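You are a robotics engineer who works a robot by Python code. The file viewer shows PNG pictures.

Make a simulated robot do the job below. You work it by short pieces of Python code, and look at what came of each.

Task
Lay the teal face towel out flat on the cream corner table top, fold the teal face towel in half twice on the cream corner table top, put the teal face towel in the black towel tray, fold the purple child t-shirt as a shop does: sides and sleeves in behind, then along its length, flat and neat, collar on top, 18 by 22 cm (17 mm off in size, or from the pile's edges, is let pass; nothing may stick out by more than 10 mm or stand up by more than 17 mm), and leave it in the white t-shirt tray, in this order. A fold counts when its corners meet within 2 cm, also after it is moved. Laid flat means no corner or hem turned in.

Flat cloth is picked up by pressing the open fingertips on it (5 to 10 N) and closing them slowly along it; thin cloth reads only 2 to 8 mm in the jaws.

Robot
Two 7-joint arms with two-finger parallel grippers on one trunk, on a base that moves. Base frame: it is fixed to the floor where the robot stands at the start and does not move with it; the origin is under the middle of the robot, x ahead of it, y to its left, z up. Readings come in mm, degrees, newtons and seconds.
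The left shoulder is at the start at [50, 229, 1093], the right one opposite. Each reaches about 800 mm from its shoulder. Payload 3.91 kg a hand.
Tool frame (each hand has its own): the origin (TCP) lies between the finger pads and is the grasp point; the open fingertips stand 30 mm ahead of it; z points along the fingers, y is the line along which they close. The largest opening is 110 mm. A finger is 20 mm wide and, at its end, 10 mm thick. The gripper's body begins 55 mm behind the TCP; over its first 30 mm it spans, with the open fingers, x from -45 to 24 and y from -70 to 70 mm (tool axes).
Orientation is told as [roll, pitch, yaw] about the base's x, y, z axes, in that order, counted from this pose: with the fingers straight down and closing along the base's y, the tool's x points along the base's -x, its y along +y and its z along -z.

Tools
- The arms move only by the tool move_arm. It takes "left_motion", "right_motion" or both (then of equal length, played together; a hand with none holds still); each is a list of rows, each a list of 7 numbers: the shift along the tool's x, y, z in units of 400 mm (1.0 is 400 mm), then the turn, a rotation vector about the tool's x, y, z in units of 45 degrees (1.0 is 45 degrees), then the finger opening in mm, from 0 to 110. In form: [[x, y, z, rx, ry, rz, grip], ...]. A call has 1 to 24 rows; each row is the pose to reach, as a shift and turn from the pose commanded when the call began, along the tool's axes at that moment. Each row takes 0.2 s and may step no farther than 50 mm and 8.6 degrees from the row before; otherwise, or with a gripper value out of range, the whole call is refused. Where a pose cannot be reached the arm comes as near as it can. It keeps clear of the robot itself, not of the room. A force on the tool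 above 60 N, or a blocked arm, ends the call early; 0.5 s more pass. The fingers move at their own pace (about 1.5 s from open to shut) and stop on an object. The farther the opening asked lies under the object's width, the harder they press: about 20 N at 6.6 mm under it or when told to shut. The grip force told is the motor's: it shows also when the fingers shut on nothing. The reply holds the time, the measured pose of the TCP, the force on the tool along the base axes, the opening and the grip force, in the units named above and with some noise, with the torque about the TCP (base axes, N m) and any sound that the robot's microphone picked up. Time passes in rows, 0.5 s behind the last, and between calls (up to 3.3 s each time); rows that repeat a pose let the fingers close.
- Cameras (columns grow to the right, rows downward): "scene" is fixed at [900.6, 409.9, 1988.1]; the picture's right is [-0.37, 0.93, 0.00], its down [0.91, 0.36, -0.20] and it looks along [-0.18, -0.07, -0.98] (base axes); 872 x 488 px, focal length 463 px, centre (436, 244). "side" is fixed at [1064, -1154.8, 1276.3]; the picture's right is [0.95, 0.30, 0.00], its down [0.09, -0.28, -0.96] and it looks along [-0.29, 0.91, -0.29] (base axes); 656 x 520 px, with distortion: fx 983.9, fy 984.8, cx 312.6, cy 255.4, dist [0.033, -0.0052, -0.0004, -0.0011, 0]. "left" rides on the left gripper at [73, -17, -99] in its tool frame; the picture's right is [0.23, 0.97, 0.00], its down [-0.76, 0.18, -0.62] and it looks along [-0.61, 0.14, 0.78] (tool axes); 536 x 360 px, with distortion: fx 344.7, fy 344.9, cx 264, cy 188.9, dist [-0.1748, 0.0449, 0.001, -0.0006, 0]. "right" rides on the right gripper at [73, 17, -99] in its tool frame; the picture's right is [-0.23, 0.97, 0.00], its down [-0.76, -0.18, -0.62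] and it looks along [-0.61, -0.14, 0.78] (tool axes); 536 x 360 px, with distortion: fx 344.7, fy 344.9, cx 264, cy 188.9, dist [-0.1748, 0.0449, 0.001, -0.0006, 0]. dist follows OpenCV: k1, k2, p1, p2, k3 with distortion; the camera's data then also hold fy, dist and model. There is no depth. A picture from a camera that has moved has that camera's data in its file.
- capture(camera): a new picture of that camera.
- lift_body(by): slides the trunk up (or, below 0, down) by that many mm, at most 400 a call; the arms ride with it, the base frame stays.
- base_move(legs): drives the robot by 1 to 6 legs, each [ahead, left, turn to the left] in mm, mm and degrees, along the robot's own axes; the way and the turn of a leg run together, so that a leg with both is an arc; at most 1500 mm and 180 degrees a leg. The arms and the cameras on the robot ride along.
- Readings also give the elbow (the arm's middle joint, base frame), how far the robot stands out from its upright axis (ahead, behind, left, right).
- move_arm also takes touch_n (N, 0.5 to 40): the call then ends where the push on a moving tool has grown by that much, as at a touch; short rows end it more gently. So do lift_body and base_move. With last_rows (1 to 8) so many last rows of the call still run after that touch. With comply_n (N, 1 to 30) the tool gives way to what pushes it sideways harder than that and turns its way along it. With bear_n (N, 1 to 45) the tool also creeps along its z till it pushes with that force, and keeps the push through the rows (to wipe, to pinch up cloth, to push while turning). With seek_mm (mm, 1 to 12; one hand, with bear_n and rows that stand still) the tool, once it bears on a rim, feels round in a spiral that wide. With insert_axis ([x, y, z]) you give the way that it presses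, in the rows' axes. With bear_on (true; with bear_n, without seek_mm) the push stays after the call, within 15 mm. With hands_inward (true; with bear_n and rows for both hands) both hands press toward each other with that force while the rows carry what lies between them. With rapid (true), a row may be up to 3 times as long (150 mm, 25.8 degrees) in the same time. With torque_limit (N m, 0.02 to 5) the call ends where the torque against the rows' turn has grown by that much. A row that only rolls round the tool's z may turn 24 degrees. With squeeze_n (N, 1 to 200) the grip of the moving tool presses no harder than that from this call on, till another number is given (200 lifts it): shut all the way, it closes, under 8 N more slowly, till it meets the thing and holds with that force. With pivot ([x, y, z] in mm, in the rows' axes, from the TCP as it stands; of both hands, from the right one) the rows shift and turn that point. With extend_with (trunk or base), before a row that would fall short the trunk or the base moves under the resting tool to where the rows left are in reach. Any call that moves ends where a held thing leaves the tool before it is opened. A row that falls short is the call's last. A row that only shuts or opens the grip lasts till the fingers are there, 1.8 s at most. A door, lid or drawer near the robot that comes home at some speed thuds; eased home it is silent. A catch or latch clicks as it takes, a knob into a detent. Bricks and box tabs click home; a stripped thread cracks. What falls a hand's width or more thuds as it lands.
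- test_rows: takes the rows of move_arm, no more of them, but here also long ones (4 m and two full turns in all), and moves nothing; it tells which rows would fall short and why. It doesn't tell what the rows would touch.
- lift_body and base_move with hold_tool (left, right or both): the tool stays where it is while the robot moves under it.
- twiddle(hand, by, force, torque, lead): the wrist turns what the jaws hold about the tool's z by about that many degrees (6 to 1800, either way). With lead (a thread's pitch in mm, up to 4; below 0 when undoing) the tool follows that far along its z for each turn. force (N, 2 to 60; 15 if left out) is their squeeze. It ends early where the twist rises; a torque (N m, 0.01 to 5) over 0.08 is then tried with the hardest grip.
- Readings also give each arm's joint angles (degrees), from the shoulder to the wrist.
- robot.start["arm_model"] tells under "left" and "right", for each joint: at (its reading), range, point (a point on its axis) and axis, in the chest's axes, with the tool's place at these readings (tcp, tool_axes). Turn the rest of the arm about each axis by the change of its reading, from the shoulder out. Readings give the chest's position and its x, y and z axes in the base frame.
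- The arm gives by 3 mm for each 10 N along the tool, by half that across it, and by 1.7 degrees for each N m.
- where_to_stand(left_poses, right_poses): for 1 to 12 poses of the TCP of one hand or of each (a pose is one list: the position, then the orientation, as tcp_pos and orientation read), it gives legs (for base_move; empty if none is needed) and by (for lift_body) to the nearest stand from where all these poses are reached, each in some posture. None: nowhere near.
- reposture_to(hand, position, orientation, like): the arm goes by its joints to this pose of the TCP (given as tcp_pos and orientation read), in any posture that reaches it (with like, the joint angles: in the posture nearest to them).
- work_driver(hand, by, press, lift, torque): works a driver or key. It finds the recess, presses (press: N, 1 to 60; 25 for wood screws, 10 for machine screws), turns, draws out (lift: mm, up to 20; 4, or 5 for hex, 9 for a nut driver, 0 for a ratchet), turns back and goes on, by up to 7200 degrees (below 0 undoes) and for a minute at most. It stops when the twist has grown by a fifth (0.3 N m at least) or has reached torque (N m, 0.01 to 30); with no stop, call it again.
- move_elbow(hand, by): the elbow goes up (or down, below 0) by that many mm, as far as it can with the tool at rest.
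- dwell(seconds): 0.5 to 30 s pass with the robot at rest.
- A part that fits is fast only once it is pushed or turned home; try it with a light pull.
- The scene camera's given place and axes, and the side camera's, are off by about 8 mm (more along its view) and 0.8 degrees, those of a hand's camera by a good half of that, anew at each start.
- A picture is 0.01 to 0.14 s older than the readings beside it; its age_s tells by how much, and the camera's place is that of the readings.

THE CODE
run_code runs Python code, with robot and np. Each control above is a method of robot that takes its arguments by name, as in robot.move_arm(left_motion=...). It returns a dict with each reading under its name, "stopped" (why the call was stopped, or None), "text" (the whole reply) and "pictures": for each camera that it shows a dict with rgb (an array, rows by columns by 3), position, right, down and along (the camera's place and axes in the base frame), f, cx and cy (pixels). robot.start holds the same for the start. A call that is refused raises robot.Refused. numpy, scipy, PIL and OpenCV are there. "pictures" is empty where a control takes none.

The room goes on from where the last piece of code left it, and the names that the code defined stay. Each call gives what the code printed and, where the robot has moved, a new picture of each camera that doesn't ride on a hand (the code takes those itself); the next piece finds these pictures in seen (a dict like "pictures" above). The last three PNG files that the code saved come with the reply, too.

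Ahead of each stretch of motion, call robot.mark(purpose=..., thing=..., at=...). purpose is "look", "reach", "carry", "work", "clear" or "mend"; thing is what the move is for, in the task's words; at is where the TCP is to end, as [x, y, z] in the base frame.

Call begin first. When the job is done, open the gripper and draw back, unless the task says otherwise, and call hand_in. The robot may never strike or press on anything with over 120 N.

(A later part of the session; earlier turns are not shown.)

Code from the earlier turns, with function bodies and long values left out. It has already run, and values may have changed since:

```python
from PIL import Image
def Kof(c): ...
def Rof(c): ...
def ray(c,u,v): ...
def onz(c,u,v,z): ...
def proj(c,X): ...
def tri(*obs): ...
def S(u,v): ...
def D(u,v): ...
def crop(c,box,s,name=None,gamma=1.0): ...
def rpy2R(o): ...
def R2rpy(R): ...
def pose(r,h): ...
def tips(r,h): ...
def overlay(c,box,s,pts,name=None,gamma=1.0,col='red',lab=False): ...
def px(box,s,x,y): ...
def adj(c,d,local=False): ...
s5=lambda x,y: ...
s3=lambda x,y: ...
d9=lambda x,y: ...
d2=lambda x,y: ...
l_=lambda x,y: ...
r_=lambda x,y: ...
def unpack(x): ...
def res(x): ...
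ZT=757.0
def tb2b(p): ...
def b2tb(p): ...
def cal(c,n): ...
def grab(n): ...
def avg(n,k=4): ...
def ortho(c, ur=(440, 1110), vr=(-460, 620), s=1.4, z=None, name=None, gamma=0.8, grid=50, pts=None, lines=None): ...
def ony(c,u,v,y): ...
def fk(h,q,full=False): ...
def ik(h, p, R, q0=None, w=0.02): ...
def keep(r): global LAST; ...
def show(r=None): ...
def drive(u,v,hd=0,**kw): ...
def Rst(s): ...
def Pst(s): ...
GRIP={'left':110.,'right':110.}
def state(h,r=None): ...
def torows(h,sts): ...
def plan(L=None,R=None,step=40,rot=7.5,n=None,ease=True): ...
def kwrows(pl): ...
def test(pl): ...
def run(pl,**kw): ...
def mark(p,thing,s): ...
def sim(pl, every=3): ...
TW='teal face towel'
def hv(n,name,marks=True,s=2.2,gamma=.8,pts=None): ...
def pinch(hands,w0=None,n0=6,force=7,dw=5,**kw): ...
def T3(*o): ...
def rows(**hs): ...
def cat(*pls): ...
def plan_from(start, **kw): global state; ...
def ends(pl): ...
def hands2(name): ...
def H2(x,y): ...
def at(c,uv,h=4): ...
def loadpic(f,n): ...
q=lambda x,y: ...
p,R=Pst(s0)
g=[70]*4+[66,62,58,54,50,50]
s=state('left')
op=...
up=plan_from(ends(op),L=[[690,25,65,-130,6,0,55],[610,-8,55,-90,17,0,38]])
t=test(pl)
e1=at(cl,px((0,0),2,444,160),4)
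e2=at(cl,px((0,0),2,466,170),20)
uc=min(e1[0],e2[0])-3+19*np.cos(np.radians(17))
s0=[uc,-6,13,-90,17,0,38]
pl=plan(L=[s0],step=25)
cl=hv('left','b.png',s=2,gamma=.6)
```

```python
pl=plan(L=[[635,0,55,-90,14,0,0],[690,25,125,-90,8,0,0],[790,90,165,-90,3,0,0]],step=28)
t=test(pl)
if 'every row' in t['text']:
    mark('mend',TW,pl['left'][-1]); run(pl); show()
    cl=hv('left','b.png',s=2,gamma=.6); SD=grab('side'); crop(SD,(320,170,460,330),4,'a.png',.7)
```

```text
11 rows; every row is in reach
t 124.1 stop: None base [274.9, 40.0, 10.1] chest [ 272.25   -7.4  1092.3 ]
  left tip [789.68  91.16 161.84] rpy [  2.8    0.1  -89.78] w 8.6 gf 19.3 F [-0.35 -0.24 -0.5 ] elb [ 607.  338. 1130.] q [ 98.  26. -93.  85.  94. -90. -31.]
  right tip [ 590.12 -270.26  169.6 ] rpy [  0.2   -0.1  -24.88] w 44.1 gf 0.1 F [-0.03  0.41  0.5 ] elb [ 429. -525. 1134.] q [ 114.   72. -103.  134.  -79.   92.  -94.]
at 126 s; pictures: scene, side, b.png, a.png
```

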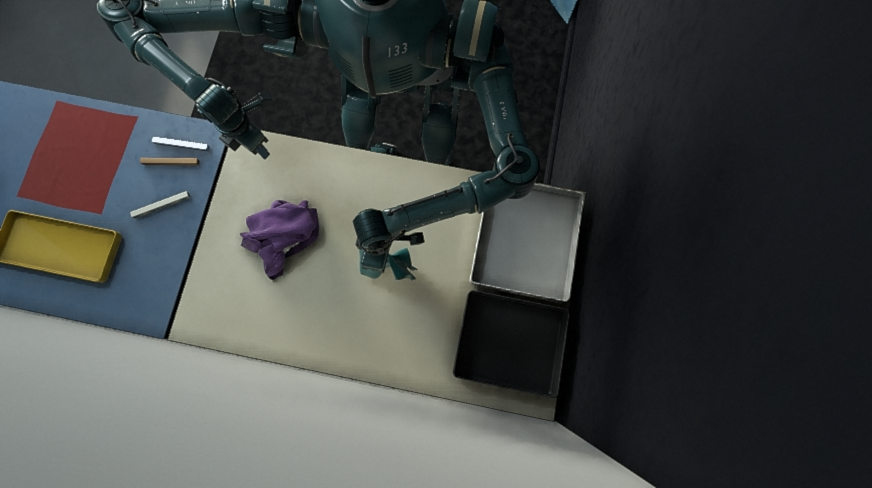

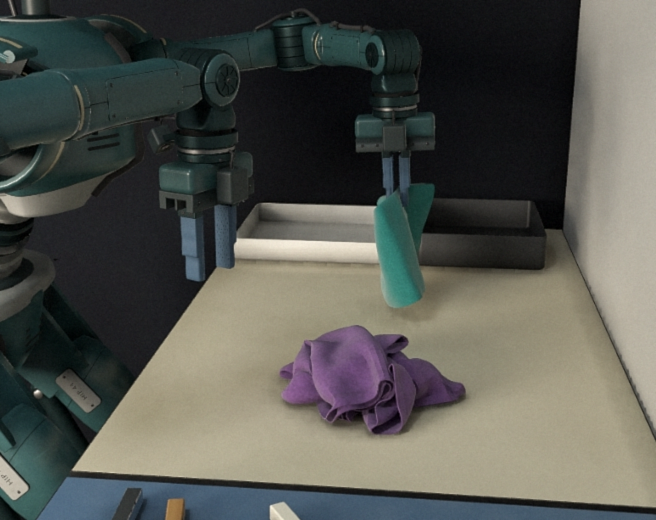

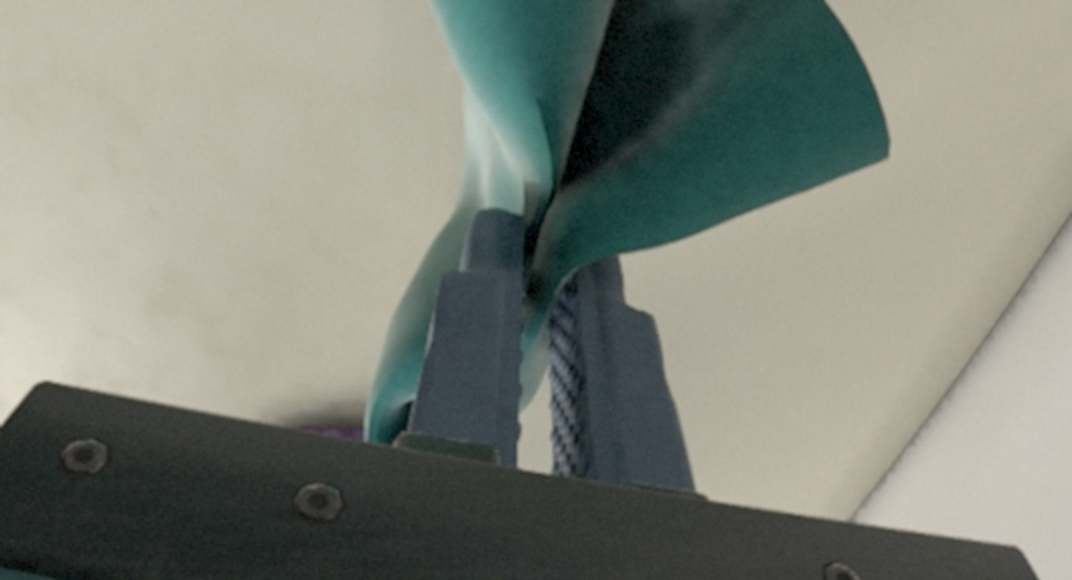

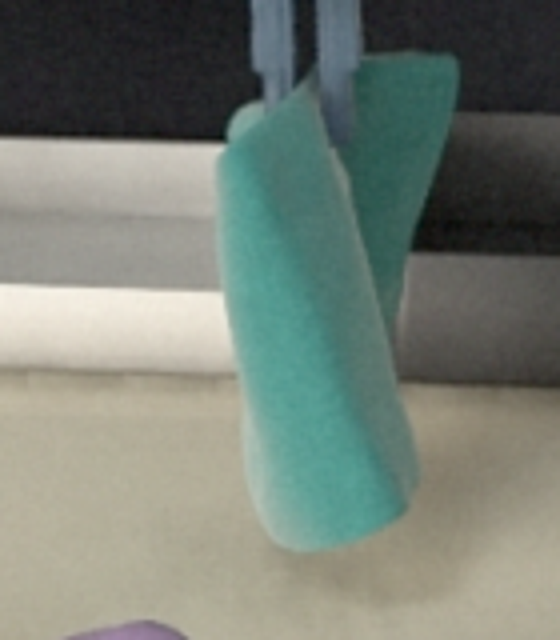

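```python
prof=[(764,143,6),(722,113,12),(672,60,20),(640,28,25),(626,13,26)]
pl=plan(L=[[u,91,h,-90,t,0,0] for u,h,t in prof],step=24)
t=test(pl)
if 'every row' in t['text']:
    mark('mend',TW,pl['left'][-1]); run(pl); show()
    cl=hv('left','b.png',s=2,gamma=.6); SC=avg('scene',3); ortho(SC,(590,810),(-20,220),3,grid=20,gamma=.6,name='a.png',z=ZT+10)
```

```text
11 rows; every row is in reach
t 128.7 stop: None base [271.2, 41.8, 10.4] chest [ 272.15   -7.39 1092.4 ]
  left tip [625.34  90.17  15.41] rpy [ 26.3   -0.3  -90.08] w 8.6 gf 19.7 F [ 0.77 -0.24  3.7 ] elb [ 589.  374. 1052.] q [  83.   33. -113.  134.   41.  -84.   20.]
  right tip [ 590.02 -270.24  169.5 ] rpy [  0.2   -0.1  -24.88] w 44.1 gf 0.1 F [-0.09  0.63  0.2 ] elb [ 429. -525. 1134.] q [ 114.   72. -103.  134.  -79.   92.  -94.]
at 129 s; pictures: scene, side, b.png, a.png
```

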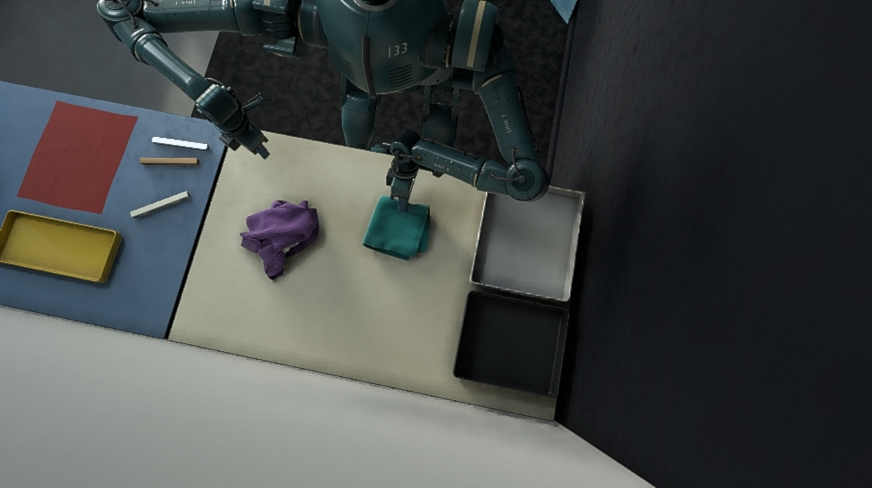

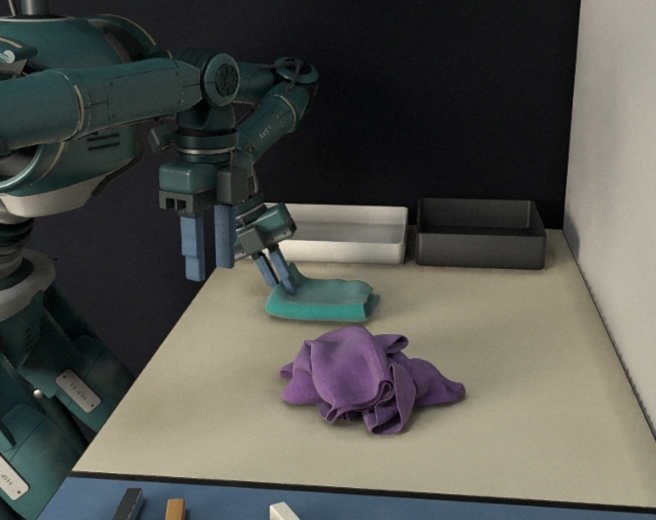

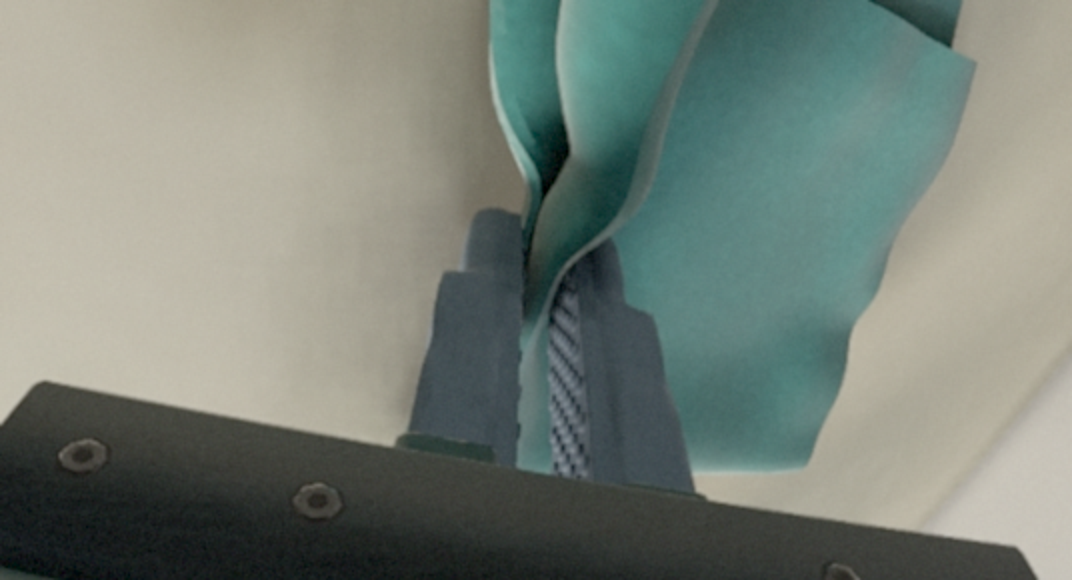

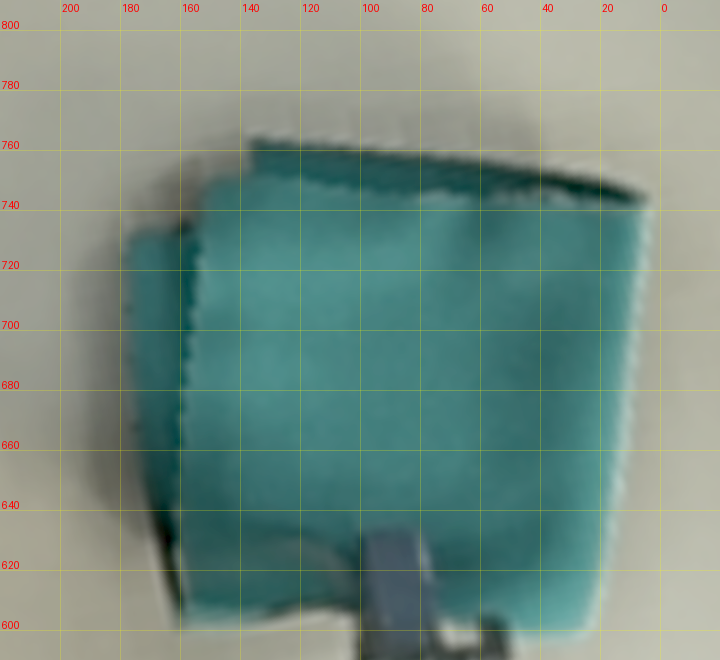

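```python
op=rows(left=[[625,91,15,-90,25,0,20],[624,91,17,-90,22,0,32],[622,91,26,-90,18,0,40],[618,94,48,-90,13,0,40]])
up=plan_from(ends(op),L=[[612,120,80,-90,6,0,38],[612,152,85,-90,3,0,36]],step=30)
pl=cat(op,up); t=test(pl)
if 'every row' in t['text']:
    mark('mend',TW,pl['left'][-1]); run(pl); show()
    cl=hv('left','b.png',s=2,gamma=.6); SD=avg('side',2); crop(SD,(250,230,400,340),6,'a.png',.7)
```

```text
8 rows; every row is in reach
t 130.7 stop: None base [271.1, 41.8, 10.4] chest [ 272.25   -7.4  1092.  ]
  left tip [612.71 151.55  83.64] rpy [  2.8    0.2  -90.18] w 37.1 gf 0.1 F [-0.07 -0.39  0.  ] elb [ 540.  442. 1104.] q [  94.   49. -102.  131.   84.  -82.   -8.]
  right tip [ 590.12 -270.26  169.5 ] rpy [  0.2   -0.1  -24.88] w 44.1 gf 0.1 F [-0.21  0.55 -0.1 ] elb [ 429. -525. 1133.] q [ 113.   72. -103.  134.  -79.   92.  -94.]
at 131 s; pictures: scene, side, b.png, a.png
```

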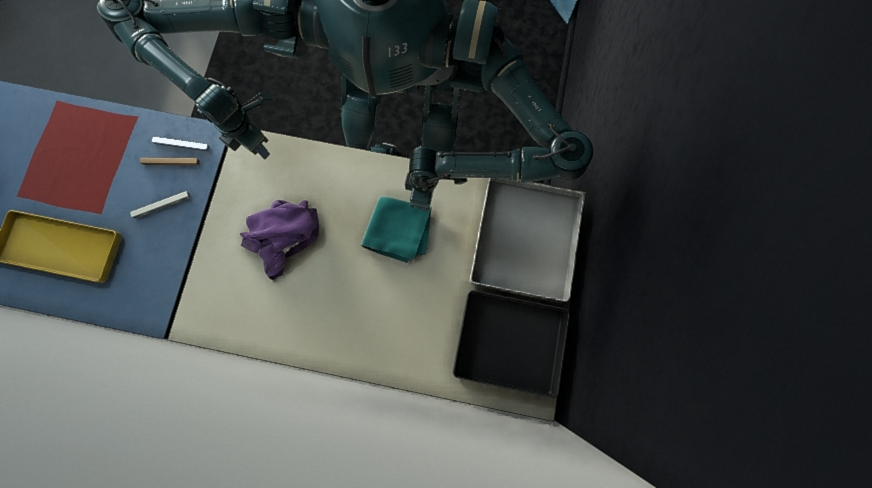

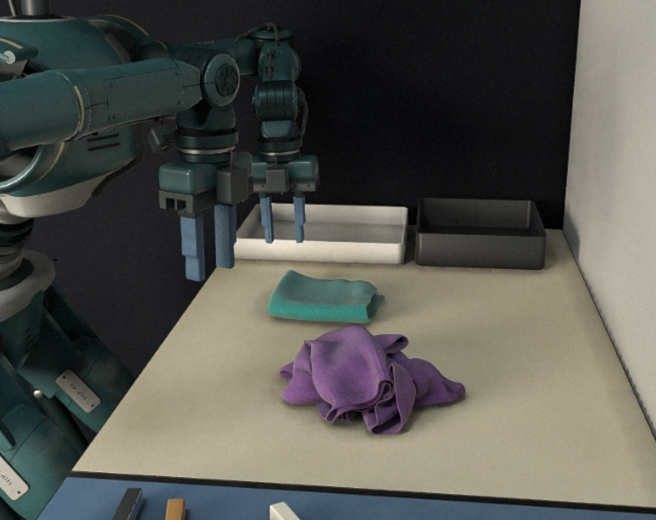

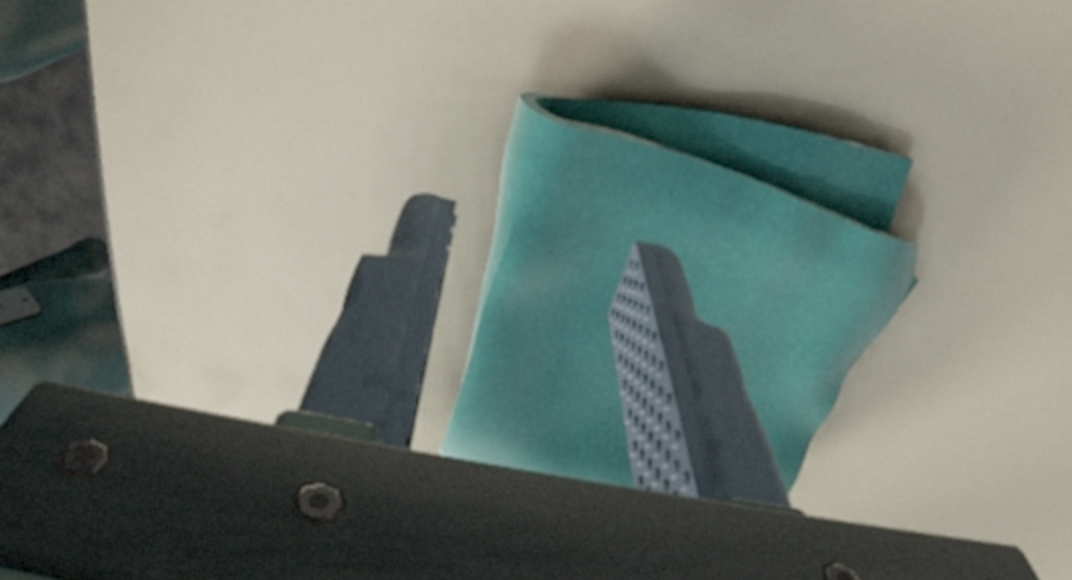

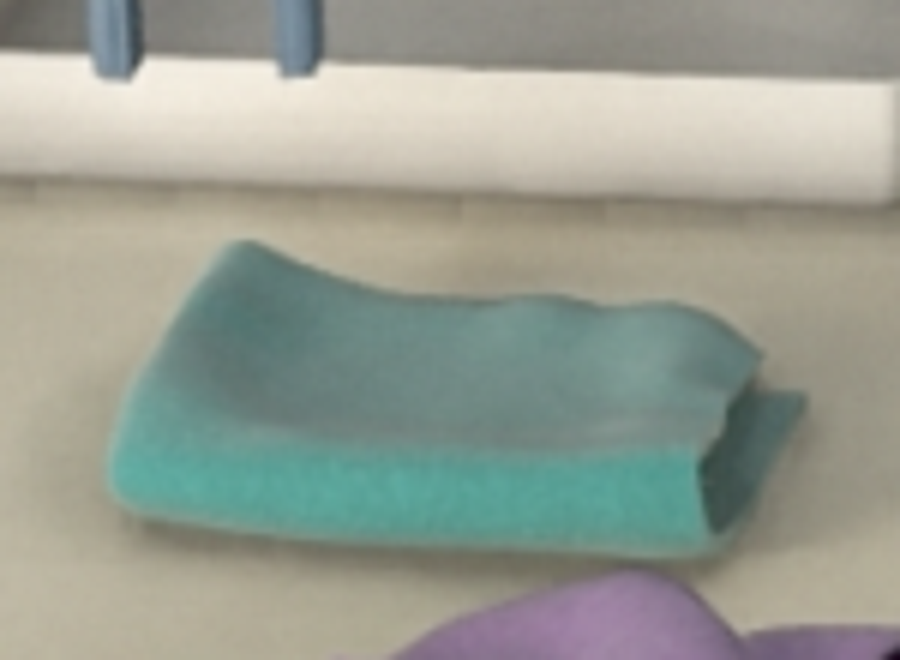

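```python
p,e=T3((cl,*px((0,0),2,526,96)),(SD,*px((250,230),6,238,242))); print(p,e)
print(at(cl,px((0,0),2,500,200),p[2]-5))
s0=[p[0]+9,p[1]-14,17,-90,0,0,36]
pl=cat(plan(L=[s0],step=28),rows(left=[s0[:6]+[g] for g in(28,20,12,0,0,0)]))
mark('mend',TW,s0); run(pl); show()
cl=hv('left','b.png',s=2,gamma=.6)
```

```text
[610.88 172.41  29.63] [4.0, 4.0]
[606.83 138.85]
t 134.0 stop: None base [271.1, 41.8, 10.4] chest [ 272.15   -7.39 1092.  ]
  left tip [619.31 159.23  17.1 ] rpy [ -0.1    0.   -89.98] w 4.3 gf 20.0 F [-0.2   0.04  0.5 ] elb [ 542.  439. 1071.] q [  86.   48. -106.  124.   77.  -76.  -12.]
  right tip [ 590.12 -270.26  169.5 ] rpy [  0.2   -0.1  -24.88] w 44.1 gf 0.0 F [-0.18  0.13  0.4 ] elb [ 429. -525. 1133.] q [ 113.   72. -103.  134.  -79.   92.  -94.]
at 134 s; pictures: scene, side, b.png
```

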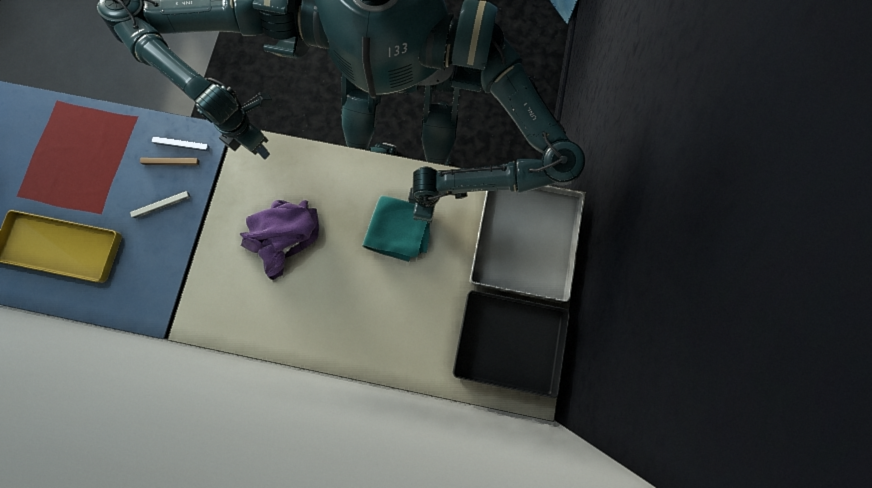

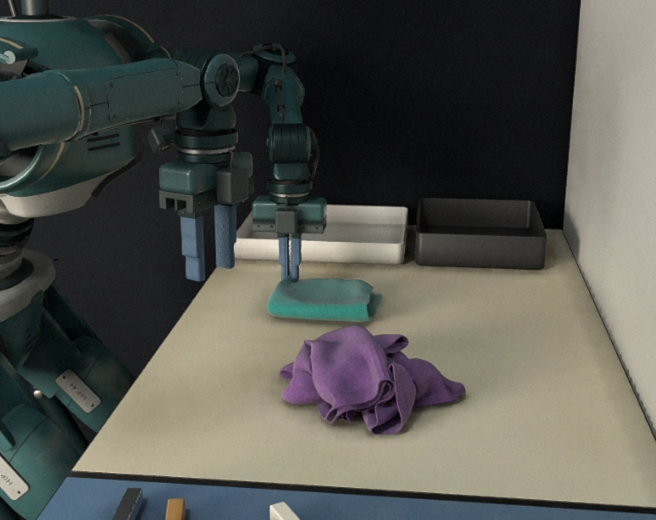

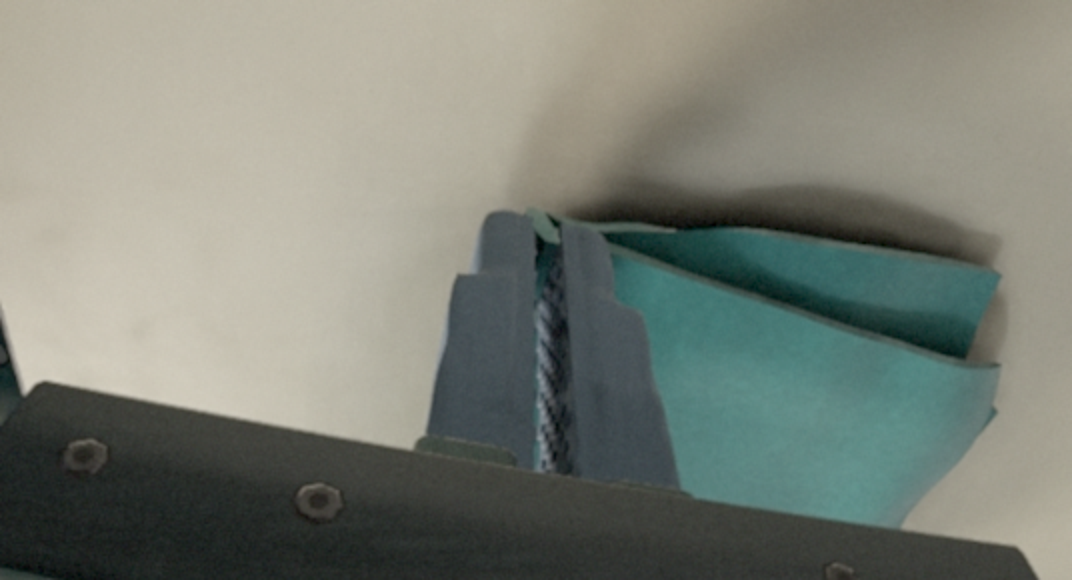

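```python
pl=plan(L=[[650,150,80,-110,0,0,0],[730,125,125,-150,-2,0,0],[785,105,130,-180,-4,0,0]],R=[[590,-200,165,-40,0,0,42],[585,-60,130,-70,2,0,38],[585,90,95,-90,4,0,34]],step=38)
sim(pl,8); t=test(pl)
if 'every row' in t['text']:
    mark('mend',TW,pl['left'][-1]); run(pl); show()
    cl,cr=hands2('b.png')
```

```text
left 0 [624. 158.  30. -93.  -0.  -0.   0.] q [  88.   48. -105.  124.   79.  -77.  -16.] err 0 0 elb [ 544.  439. 1078.]
left 8 [ 729.  125.  125. -150.   -2.    0.    0.] q [ 96.  35. -96.  99.  96. -88. -86.] err 0 0 elb [ 585.  384. 1117.]
left 13 [ 785.  105.  130. -180.   -4.    0.    0.] q [  95.   25.  -94.   80.   98.  -91. -126.] err 0 0 elb [ 609.  337. 1113.]
right 0 [ 590. -258.  169.  -28.    0.    0.   44.] q [ 113.   69. -103.  134.  -78.   91.  -88.] err 0 0 elb [ 441. -520. 1137.]
right 8 [585. -61. 130. -70.   2.   0.  38.] q [ 108.   26. -103.  127.  -82.   77.  -12.] err 0 0 elb [ 598. -353. 1175.]
right 13 [585.  90.  95. -90.   4.   0.  34.] q [ 103.   -4. -104.  103.  -85.   74.   16.] err 0 0 elb [ 624. -194. 1155.]
14 rows; every row is in reach
t 137.3 stop: None base [271.1, 41.8, 10.4] chest [ 272.17   -7.29 1092.2 ]
  left tip [785.74 105.   128.87] rpy [   0.     -3.9  -179.98] w 4.3 gf 20.0 F [-0.31 -0.04 -0.4 ] elb [ 610.  337. 1114.] q [  94.   25.  -95.   80.   98.  -90. -126.]
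  right tip [584.6   90.12  93.67] rpy [  3.9   -0.3  -90.18] w 34.7 gf 0.1 F [ 0.29  0.46 -0.3 ] elb [ 625. -193. 1152.] q [ 102.   -4. -103.  103.  -85.   75.   16.]
at 137 s; pictures: scene, side, b.png
```

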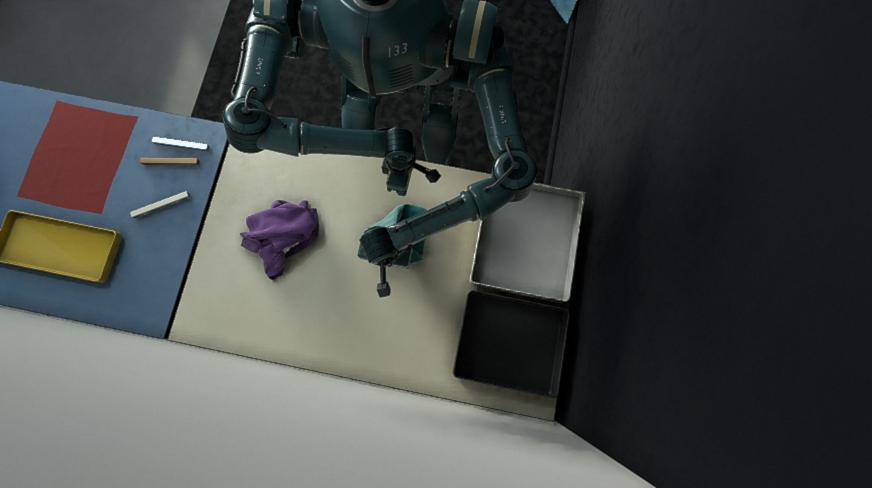

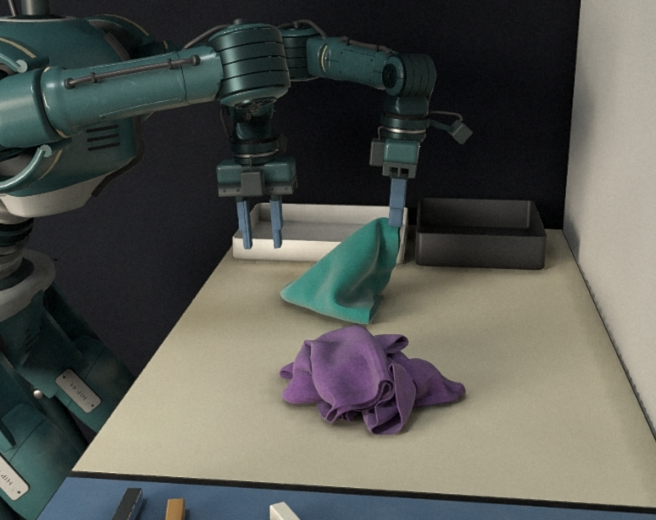

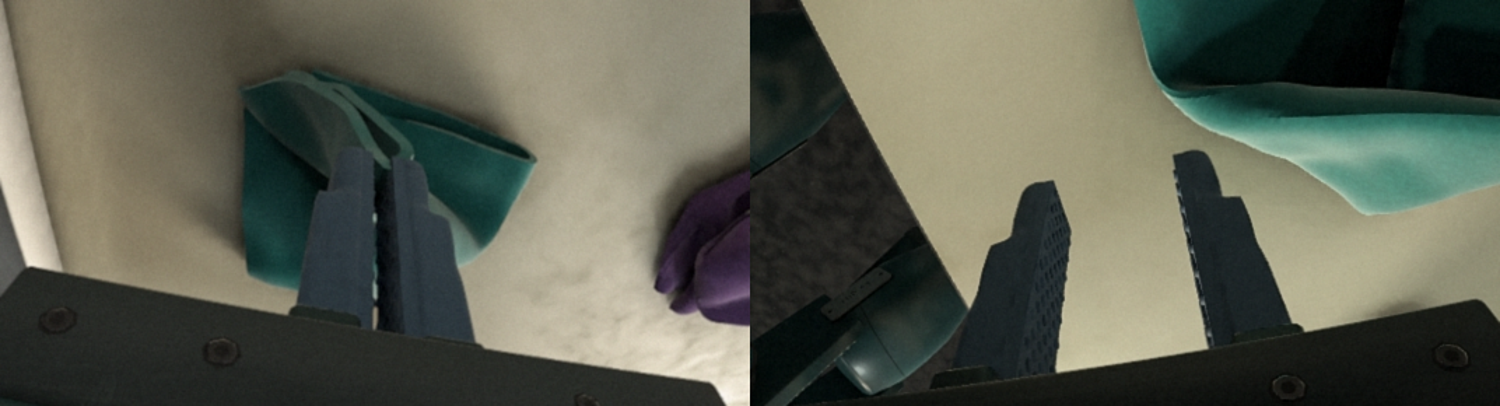

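```python
SC=avg('scene',2)
print(at(cl,H2(247,272),6),at(cl,H2(290,289),8),at(cl,H2(242,90),5),at(cr,H2(1135,3),8),at(cr,H2(1150,65),10))
a=ortho(SC,(580,820),(-20,220),3,grid=20,gamma=.6,z=ZT+6); b=ortho(cl,(580,820),(-20,220),3,grid=20,gamma=.6,z=ZT+6)
def side2(a,b,name):
    im=Image.new('RGB',(a.width+b.width,max(a.height,b.height))); im.paste(a,(0,0)); im.paste(b,(a.width,0)); im.save(name)
side2(a,b,'a.png')
```

```text
[613.54 162.35] [606.24 129.79] [749.47 174.55] [605.04 127.81] [605.62 101.5 ]
at 137 s; pictures: a.png
```

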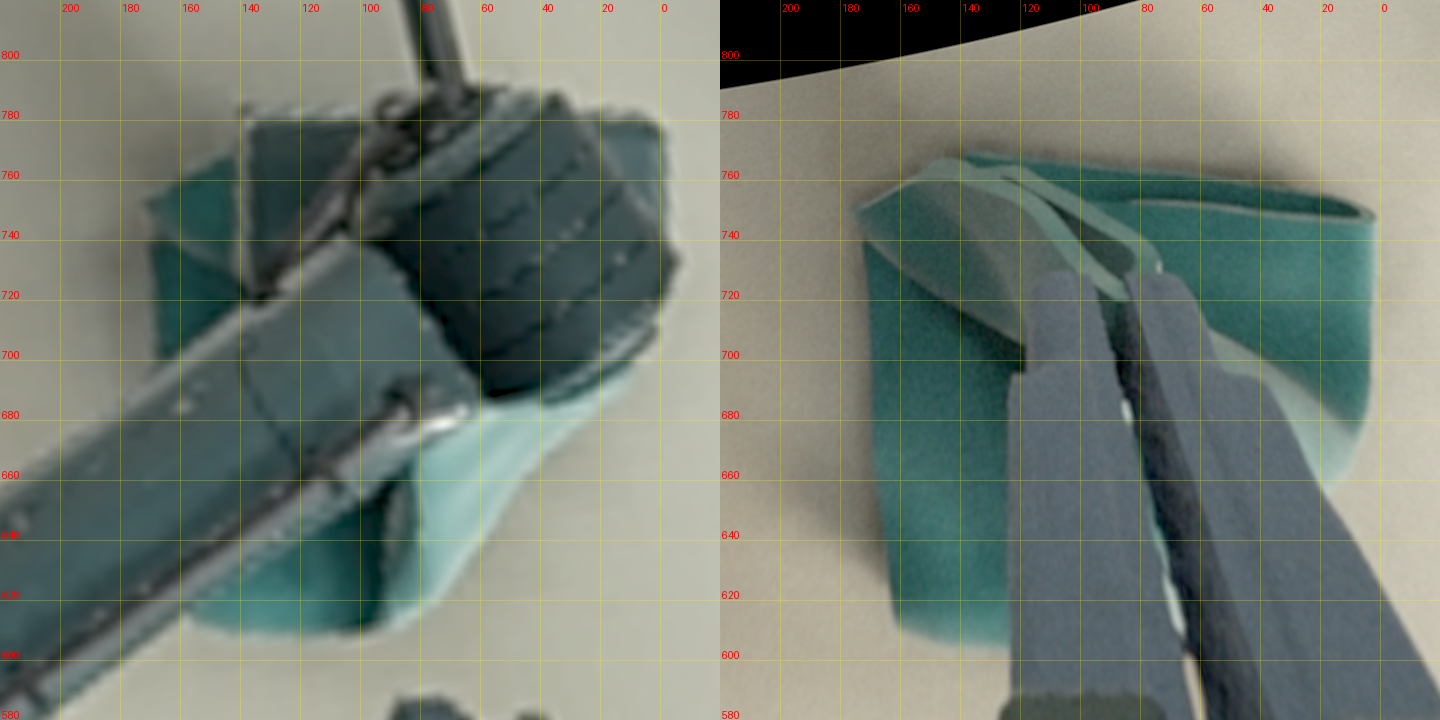

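```python
s0=[618,146,13,-92,9,0,35]
pl=plan(R=[[608,135,55,-91,7,0,35],s0],step=30); t=test(pl)
if 'every row' in t['text']:
    mark('mend',TW,s0); run(pl)
    r=pinch(['right'],n0=4,force=4); show()
    cl,cr=hands2('b.png')
```

```text
5 rows; every row is in reach
t 142.1 stop: None base [271.1, 41.8, 10.4] chest [ 272.03   -7.47 1092.2 ]
  left tip [785.53 104.98 128.87] rpy [  -0.1    -3.9  -179.88] w 4.3 gf 19.7 F [-0.41 -0.03 -0.2 ] elb [ 610.  337. 1114.] q [  95.   25.  -95.   80.   98.  -90. -126.]
  right tip [618.91 146.21   8.89] rpy [  9.3    0.2  -91.88] w 6.6 gf 10.9 F [ 0.2  -0.04  4.3 ] elb [ 614. -130. 1099.] q [  93.  -17. -113.   85.  -95.   69.   16.]
at 142 s; pictures: scene, side, b.png
```

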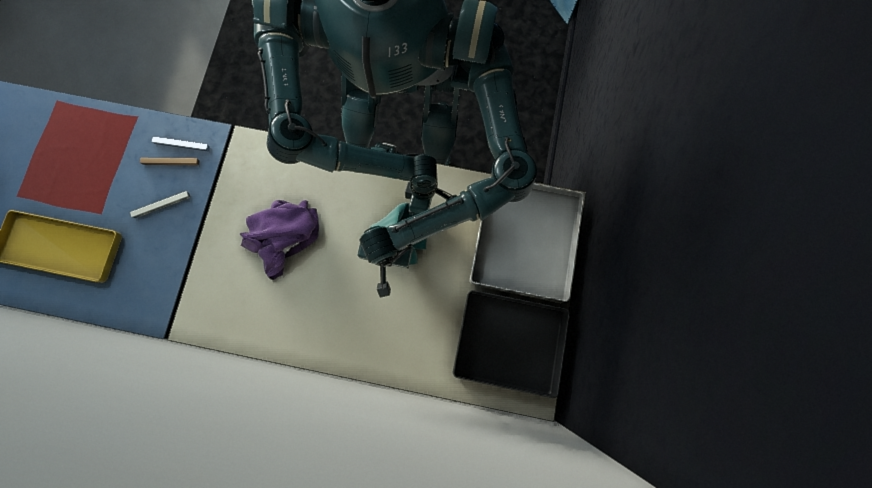

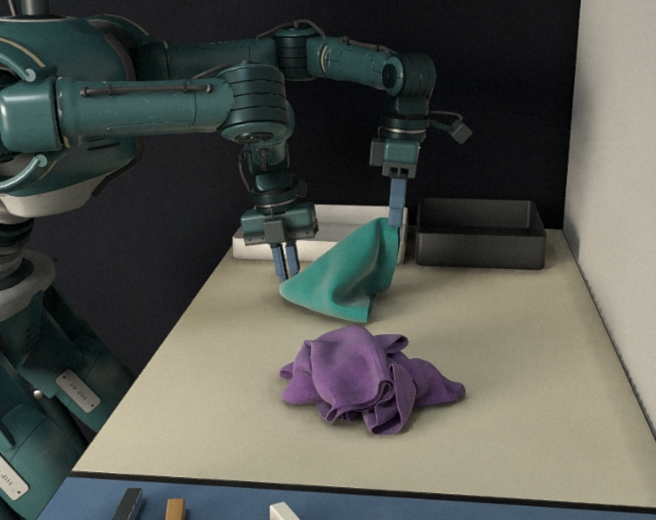

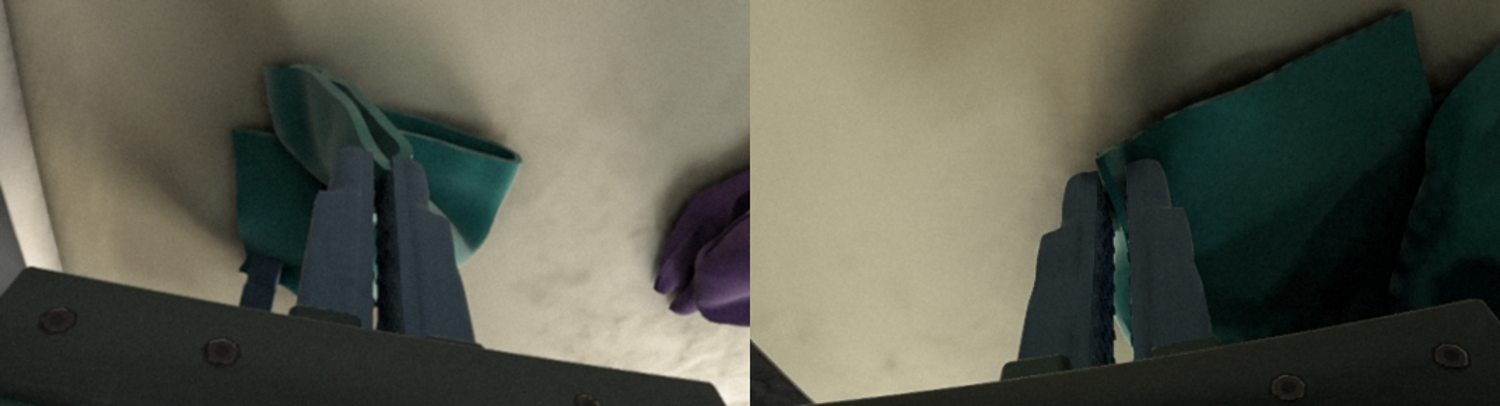

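```python
pl=plan(L=[[815,70,165,-180,-2,0,0],[835,-20,178,-180,0,0,0]],R=[[590,95,125,-45,4,0,0],[574,-20,180,0,0,0,0]],step=32)
t=test(pl)
if 'every row' in t['text']:
    mark('mend',TW,pl['right'][-1]); run(pl); show()
    cl,cr=hands2('b.png'); SD=avg('side',2); crop(SD,(220,180,440,350),4,'a.png',.7)
```

```text
14 rows; every row is in reach
t 145.4 stop: None base [271.1, 41.8, 10.4] chest [ 272.17   -7.29 1092.4 ]
  left tip [834.79 -19.33 177.8 ] rpy [   0.     -0.5  -179.78] w 4.3 gf 19.8 F [-0.56 -0.3  -0.4 ] elb [ 629.  197. 1134.] q [  98.   -1.  -92.   49.   98.  -94. -130.]
  right tip [574.66 -21.36 178.4 ] rpy [ 0.5   0.2  -0.18] w 4.7 gf 20.1 F [-0.11  0.53  0.1 ] elb [ 611. -321. 1168.] q [105.  20. -91. 121. -76.  86. -79.]
at 149 s; pictures: scene, side, b.png, a.png
```

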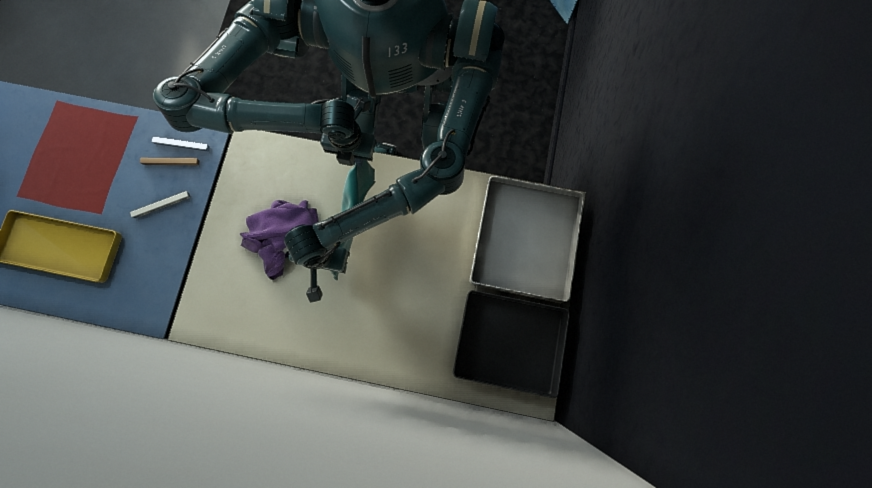

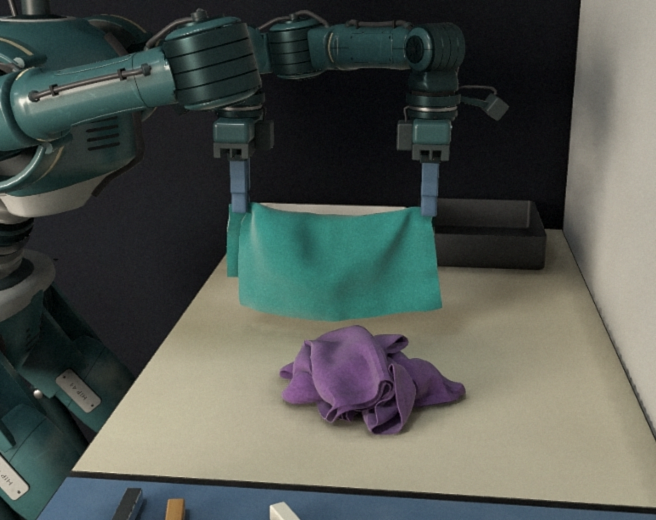

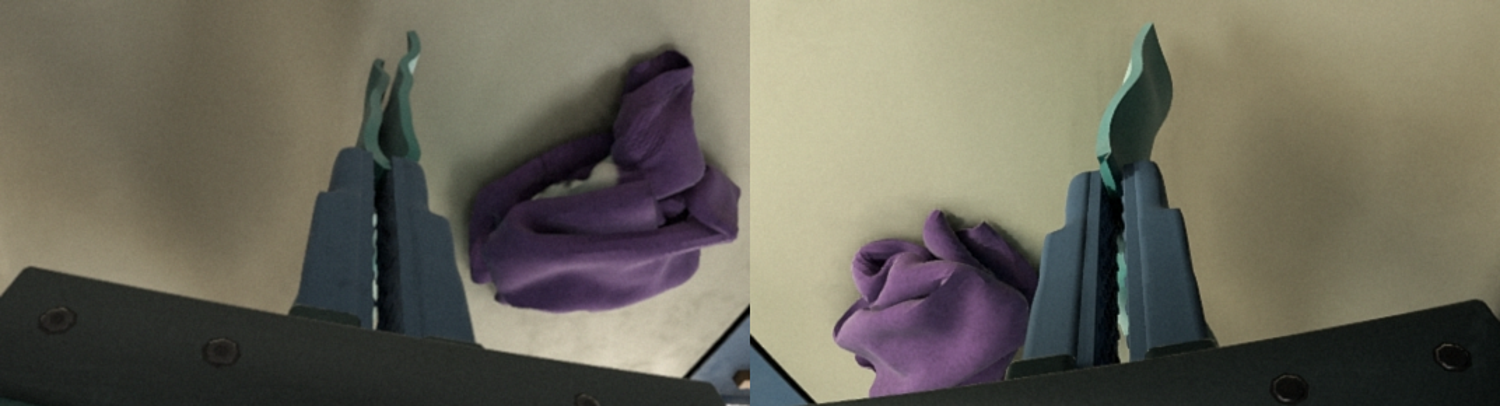

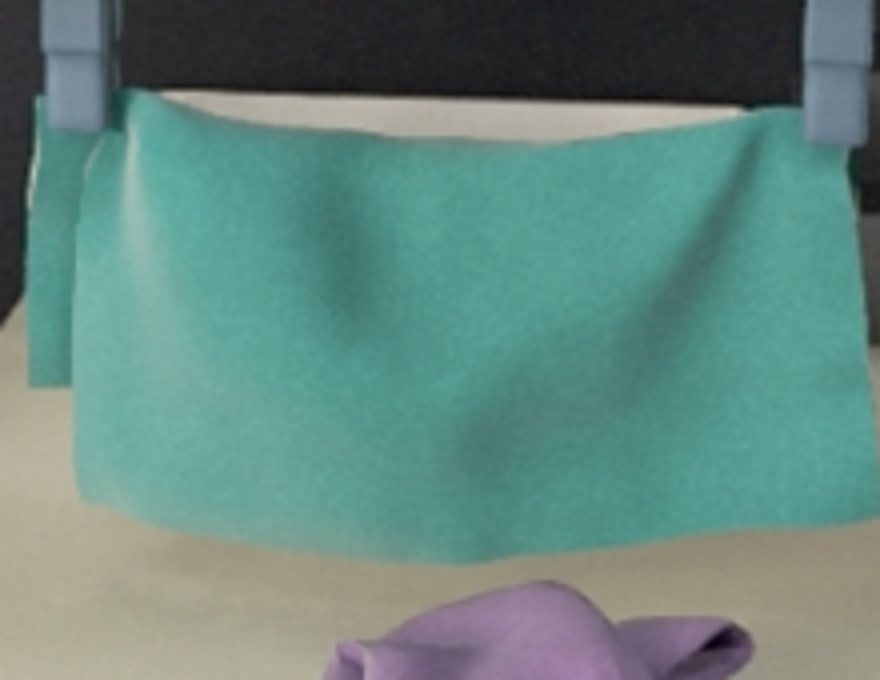

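```python
prof=[(8,156,0),(55,120,-3),(110,62,-6),(148,26,-8),(165,13,-8)]
pl=plan(L=[[838,v,h,-180,0,t,0] for v,h,t in prof],R=[[573,v,h+3,0,0,0,0] for v,h,t in prof],step=26)
t=test(pl)
if 'every row' in t['text']:
    mark('mend',TW,pl['right'][-1]); run(pl); show()
    cl,cr=hands2('b.png'); SC=avg('scene',2); ortho(SC,(520,900),(-60,220),2,grid=20,gamma=.6,name='a.png',z=ZT+6)
```

```text
11 rows; every row is in reach
t 151.3 stop: None base [271.1, 41.8, 10.4] chest [ 272.11   -7.58 1091.9 ]
  left tip [840.07 164.66  12.69] rpy [   8.      0.5  -179.98] w 4.3 gf 20.3 F [-0.27 -0.36  0.1 ] elb [ 596.  361. 1051.] q [  82.   30.  -96.   68.   94.  -73. -143.]
  right tip [572.44 164.38  15.3 ] rpy [-0.2   0.    0.22] w 4.7 gf 20.0 F [0.04 0.2  1.  ] elb [ 611. -122. 1073.] q [  87.  -18. -106.   83.  -91.   75.  -79.]
at 151 s; pictures: scene, side, b.png, a.png
```

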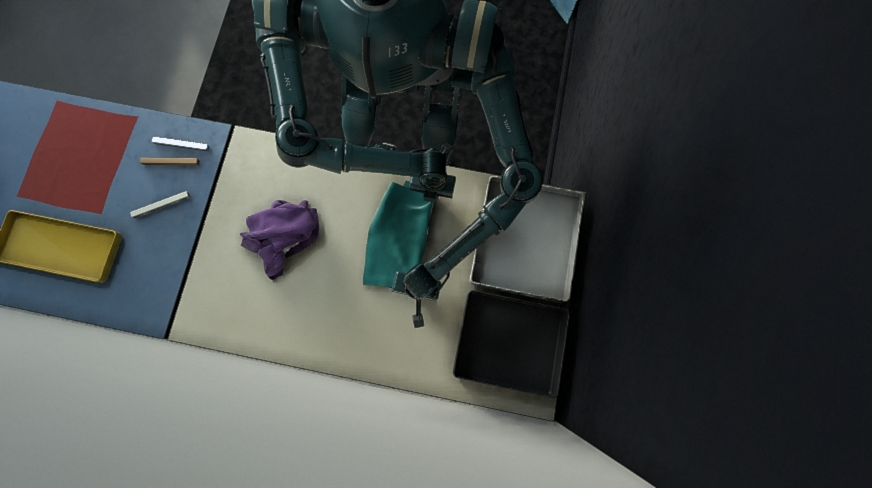

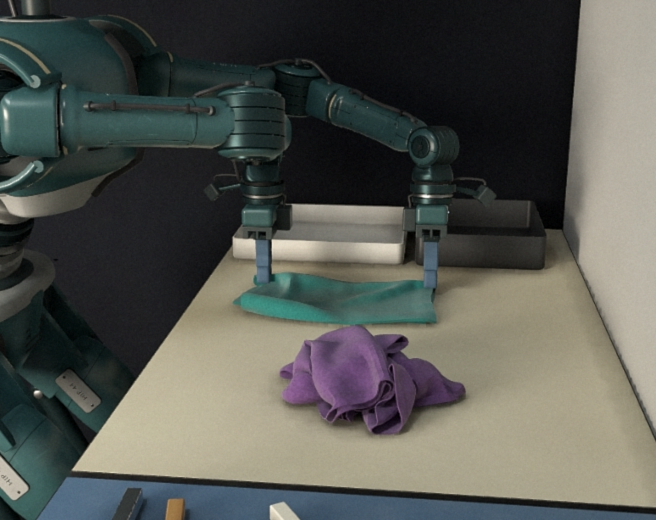

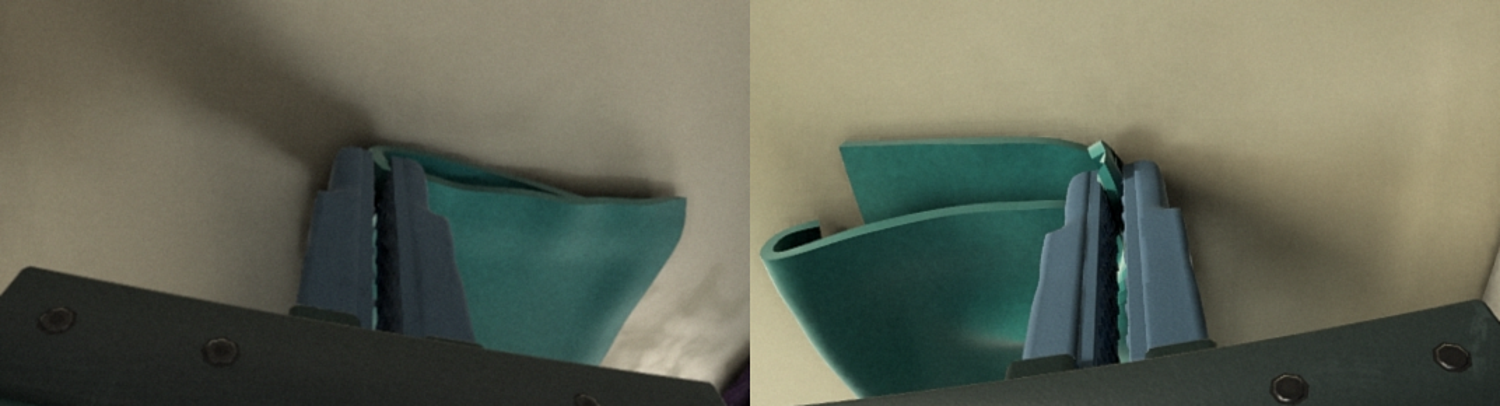

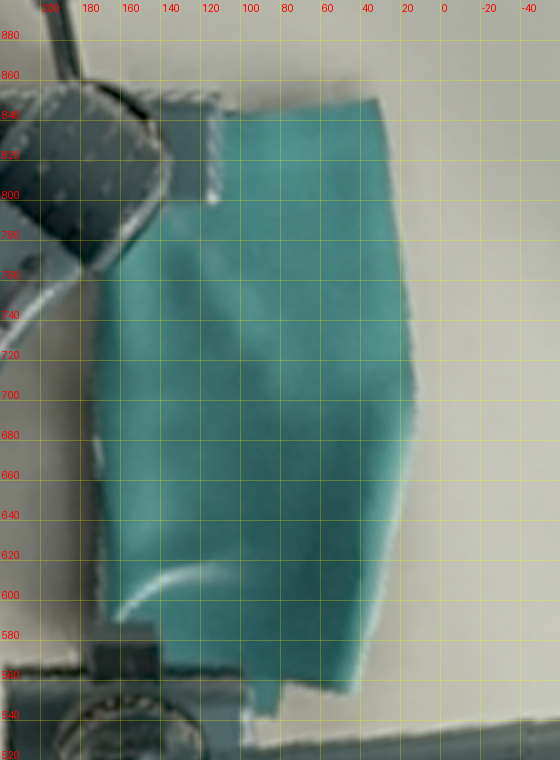

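```python
pl=plan(L=[[839,236,13,-180,0,0,0]],R=[[572,238,19,0,0,19,0]],step=17,rot=4)
t=test(pl)
if 'every row' in t['text']:
    mark('mend',TW,pl['right'][-1]); run(pl); show()
    cl,cr=hands2('b.png'); SC=avg('scene',2); ortho(SC,(520,900),(0,280),2,grid=20,gamma=.6,name='a.png',z=ZT+6)
```

```text
6 rows; every row is in reach
t 153.0 stop: None base [271.1, 41.8, 10.4] chest [ 272.05   -7.37 1094.6 ]
  left tip [839.07 235.25  13.1 ] rpy [  0.3   -0.4  179.72] w 4.3 gf 20.2 F [-0.25 -0.26 -0.1 ] elb [ 586.  381. 1062.] q [  84.   34.  -99.   68.   90.  -76. -147.]
  right tip [571.6  237.68  18.52] rpy [18.9  -0.1   0.02] w 4.7 gf 19.4 F [0.64 0.19 0.6 ] elb [ 609. -124. 1052.] q [  82.  -18. -104.   82. -100.   59.  -77.]
at 153 s; pictures: scene, side, b.png, a.png
```

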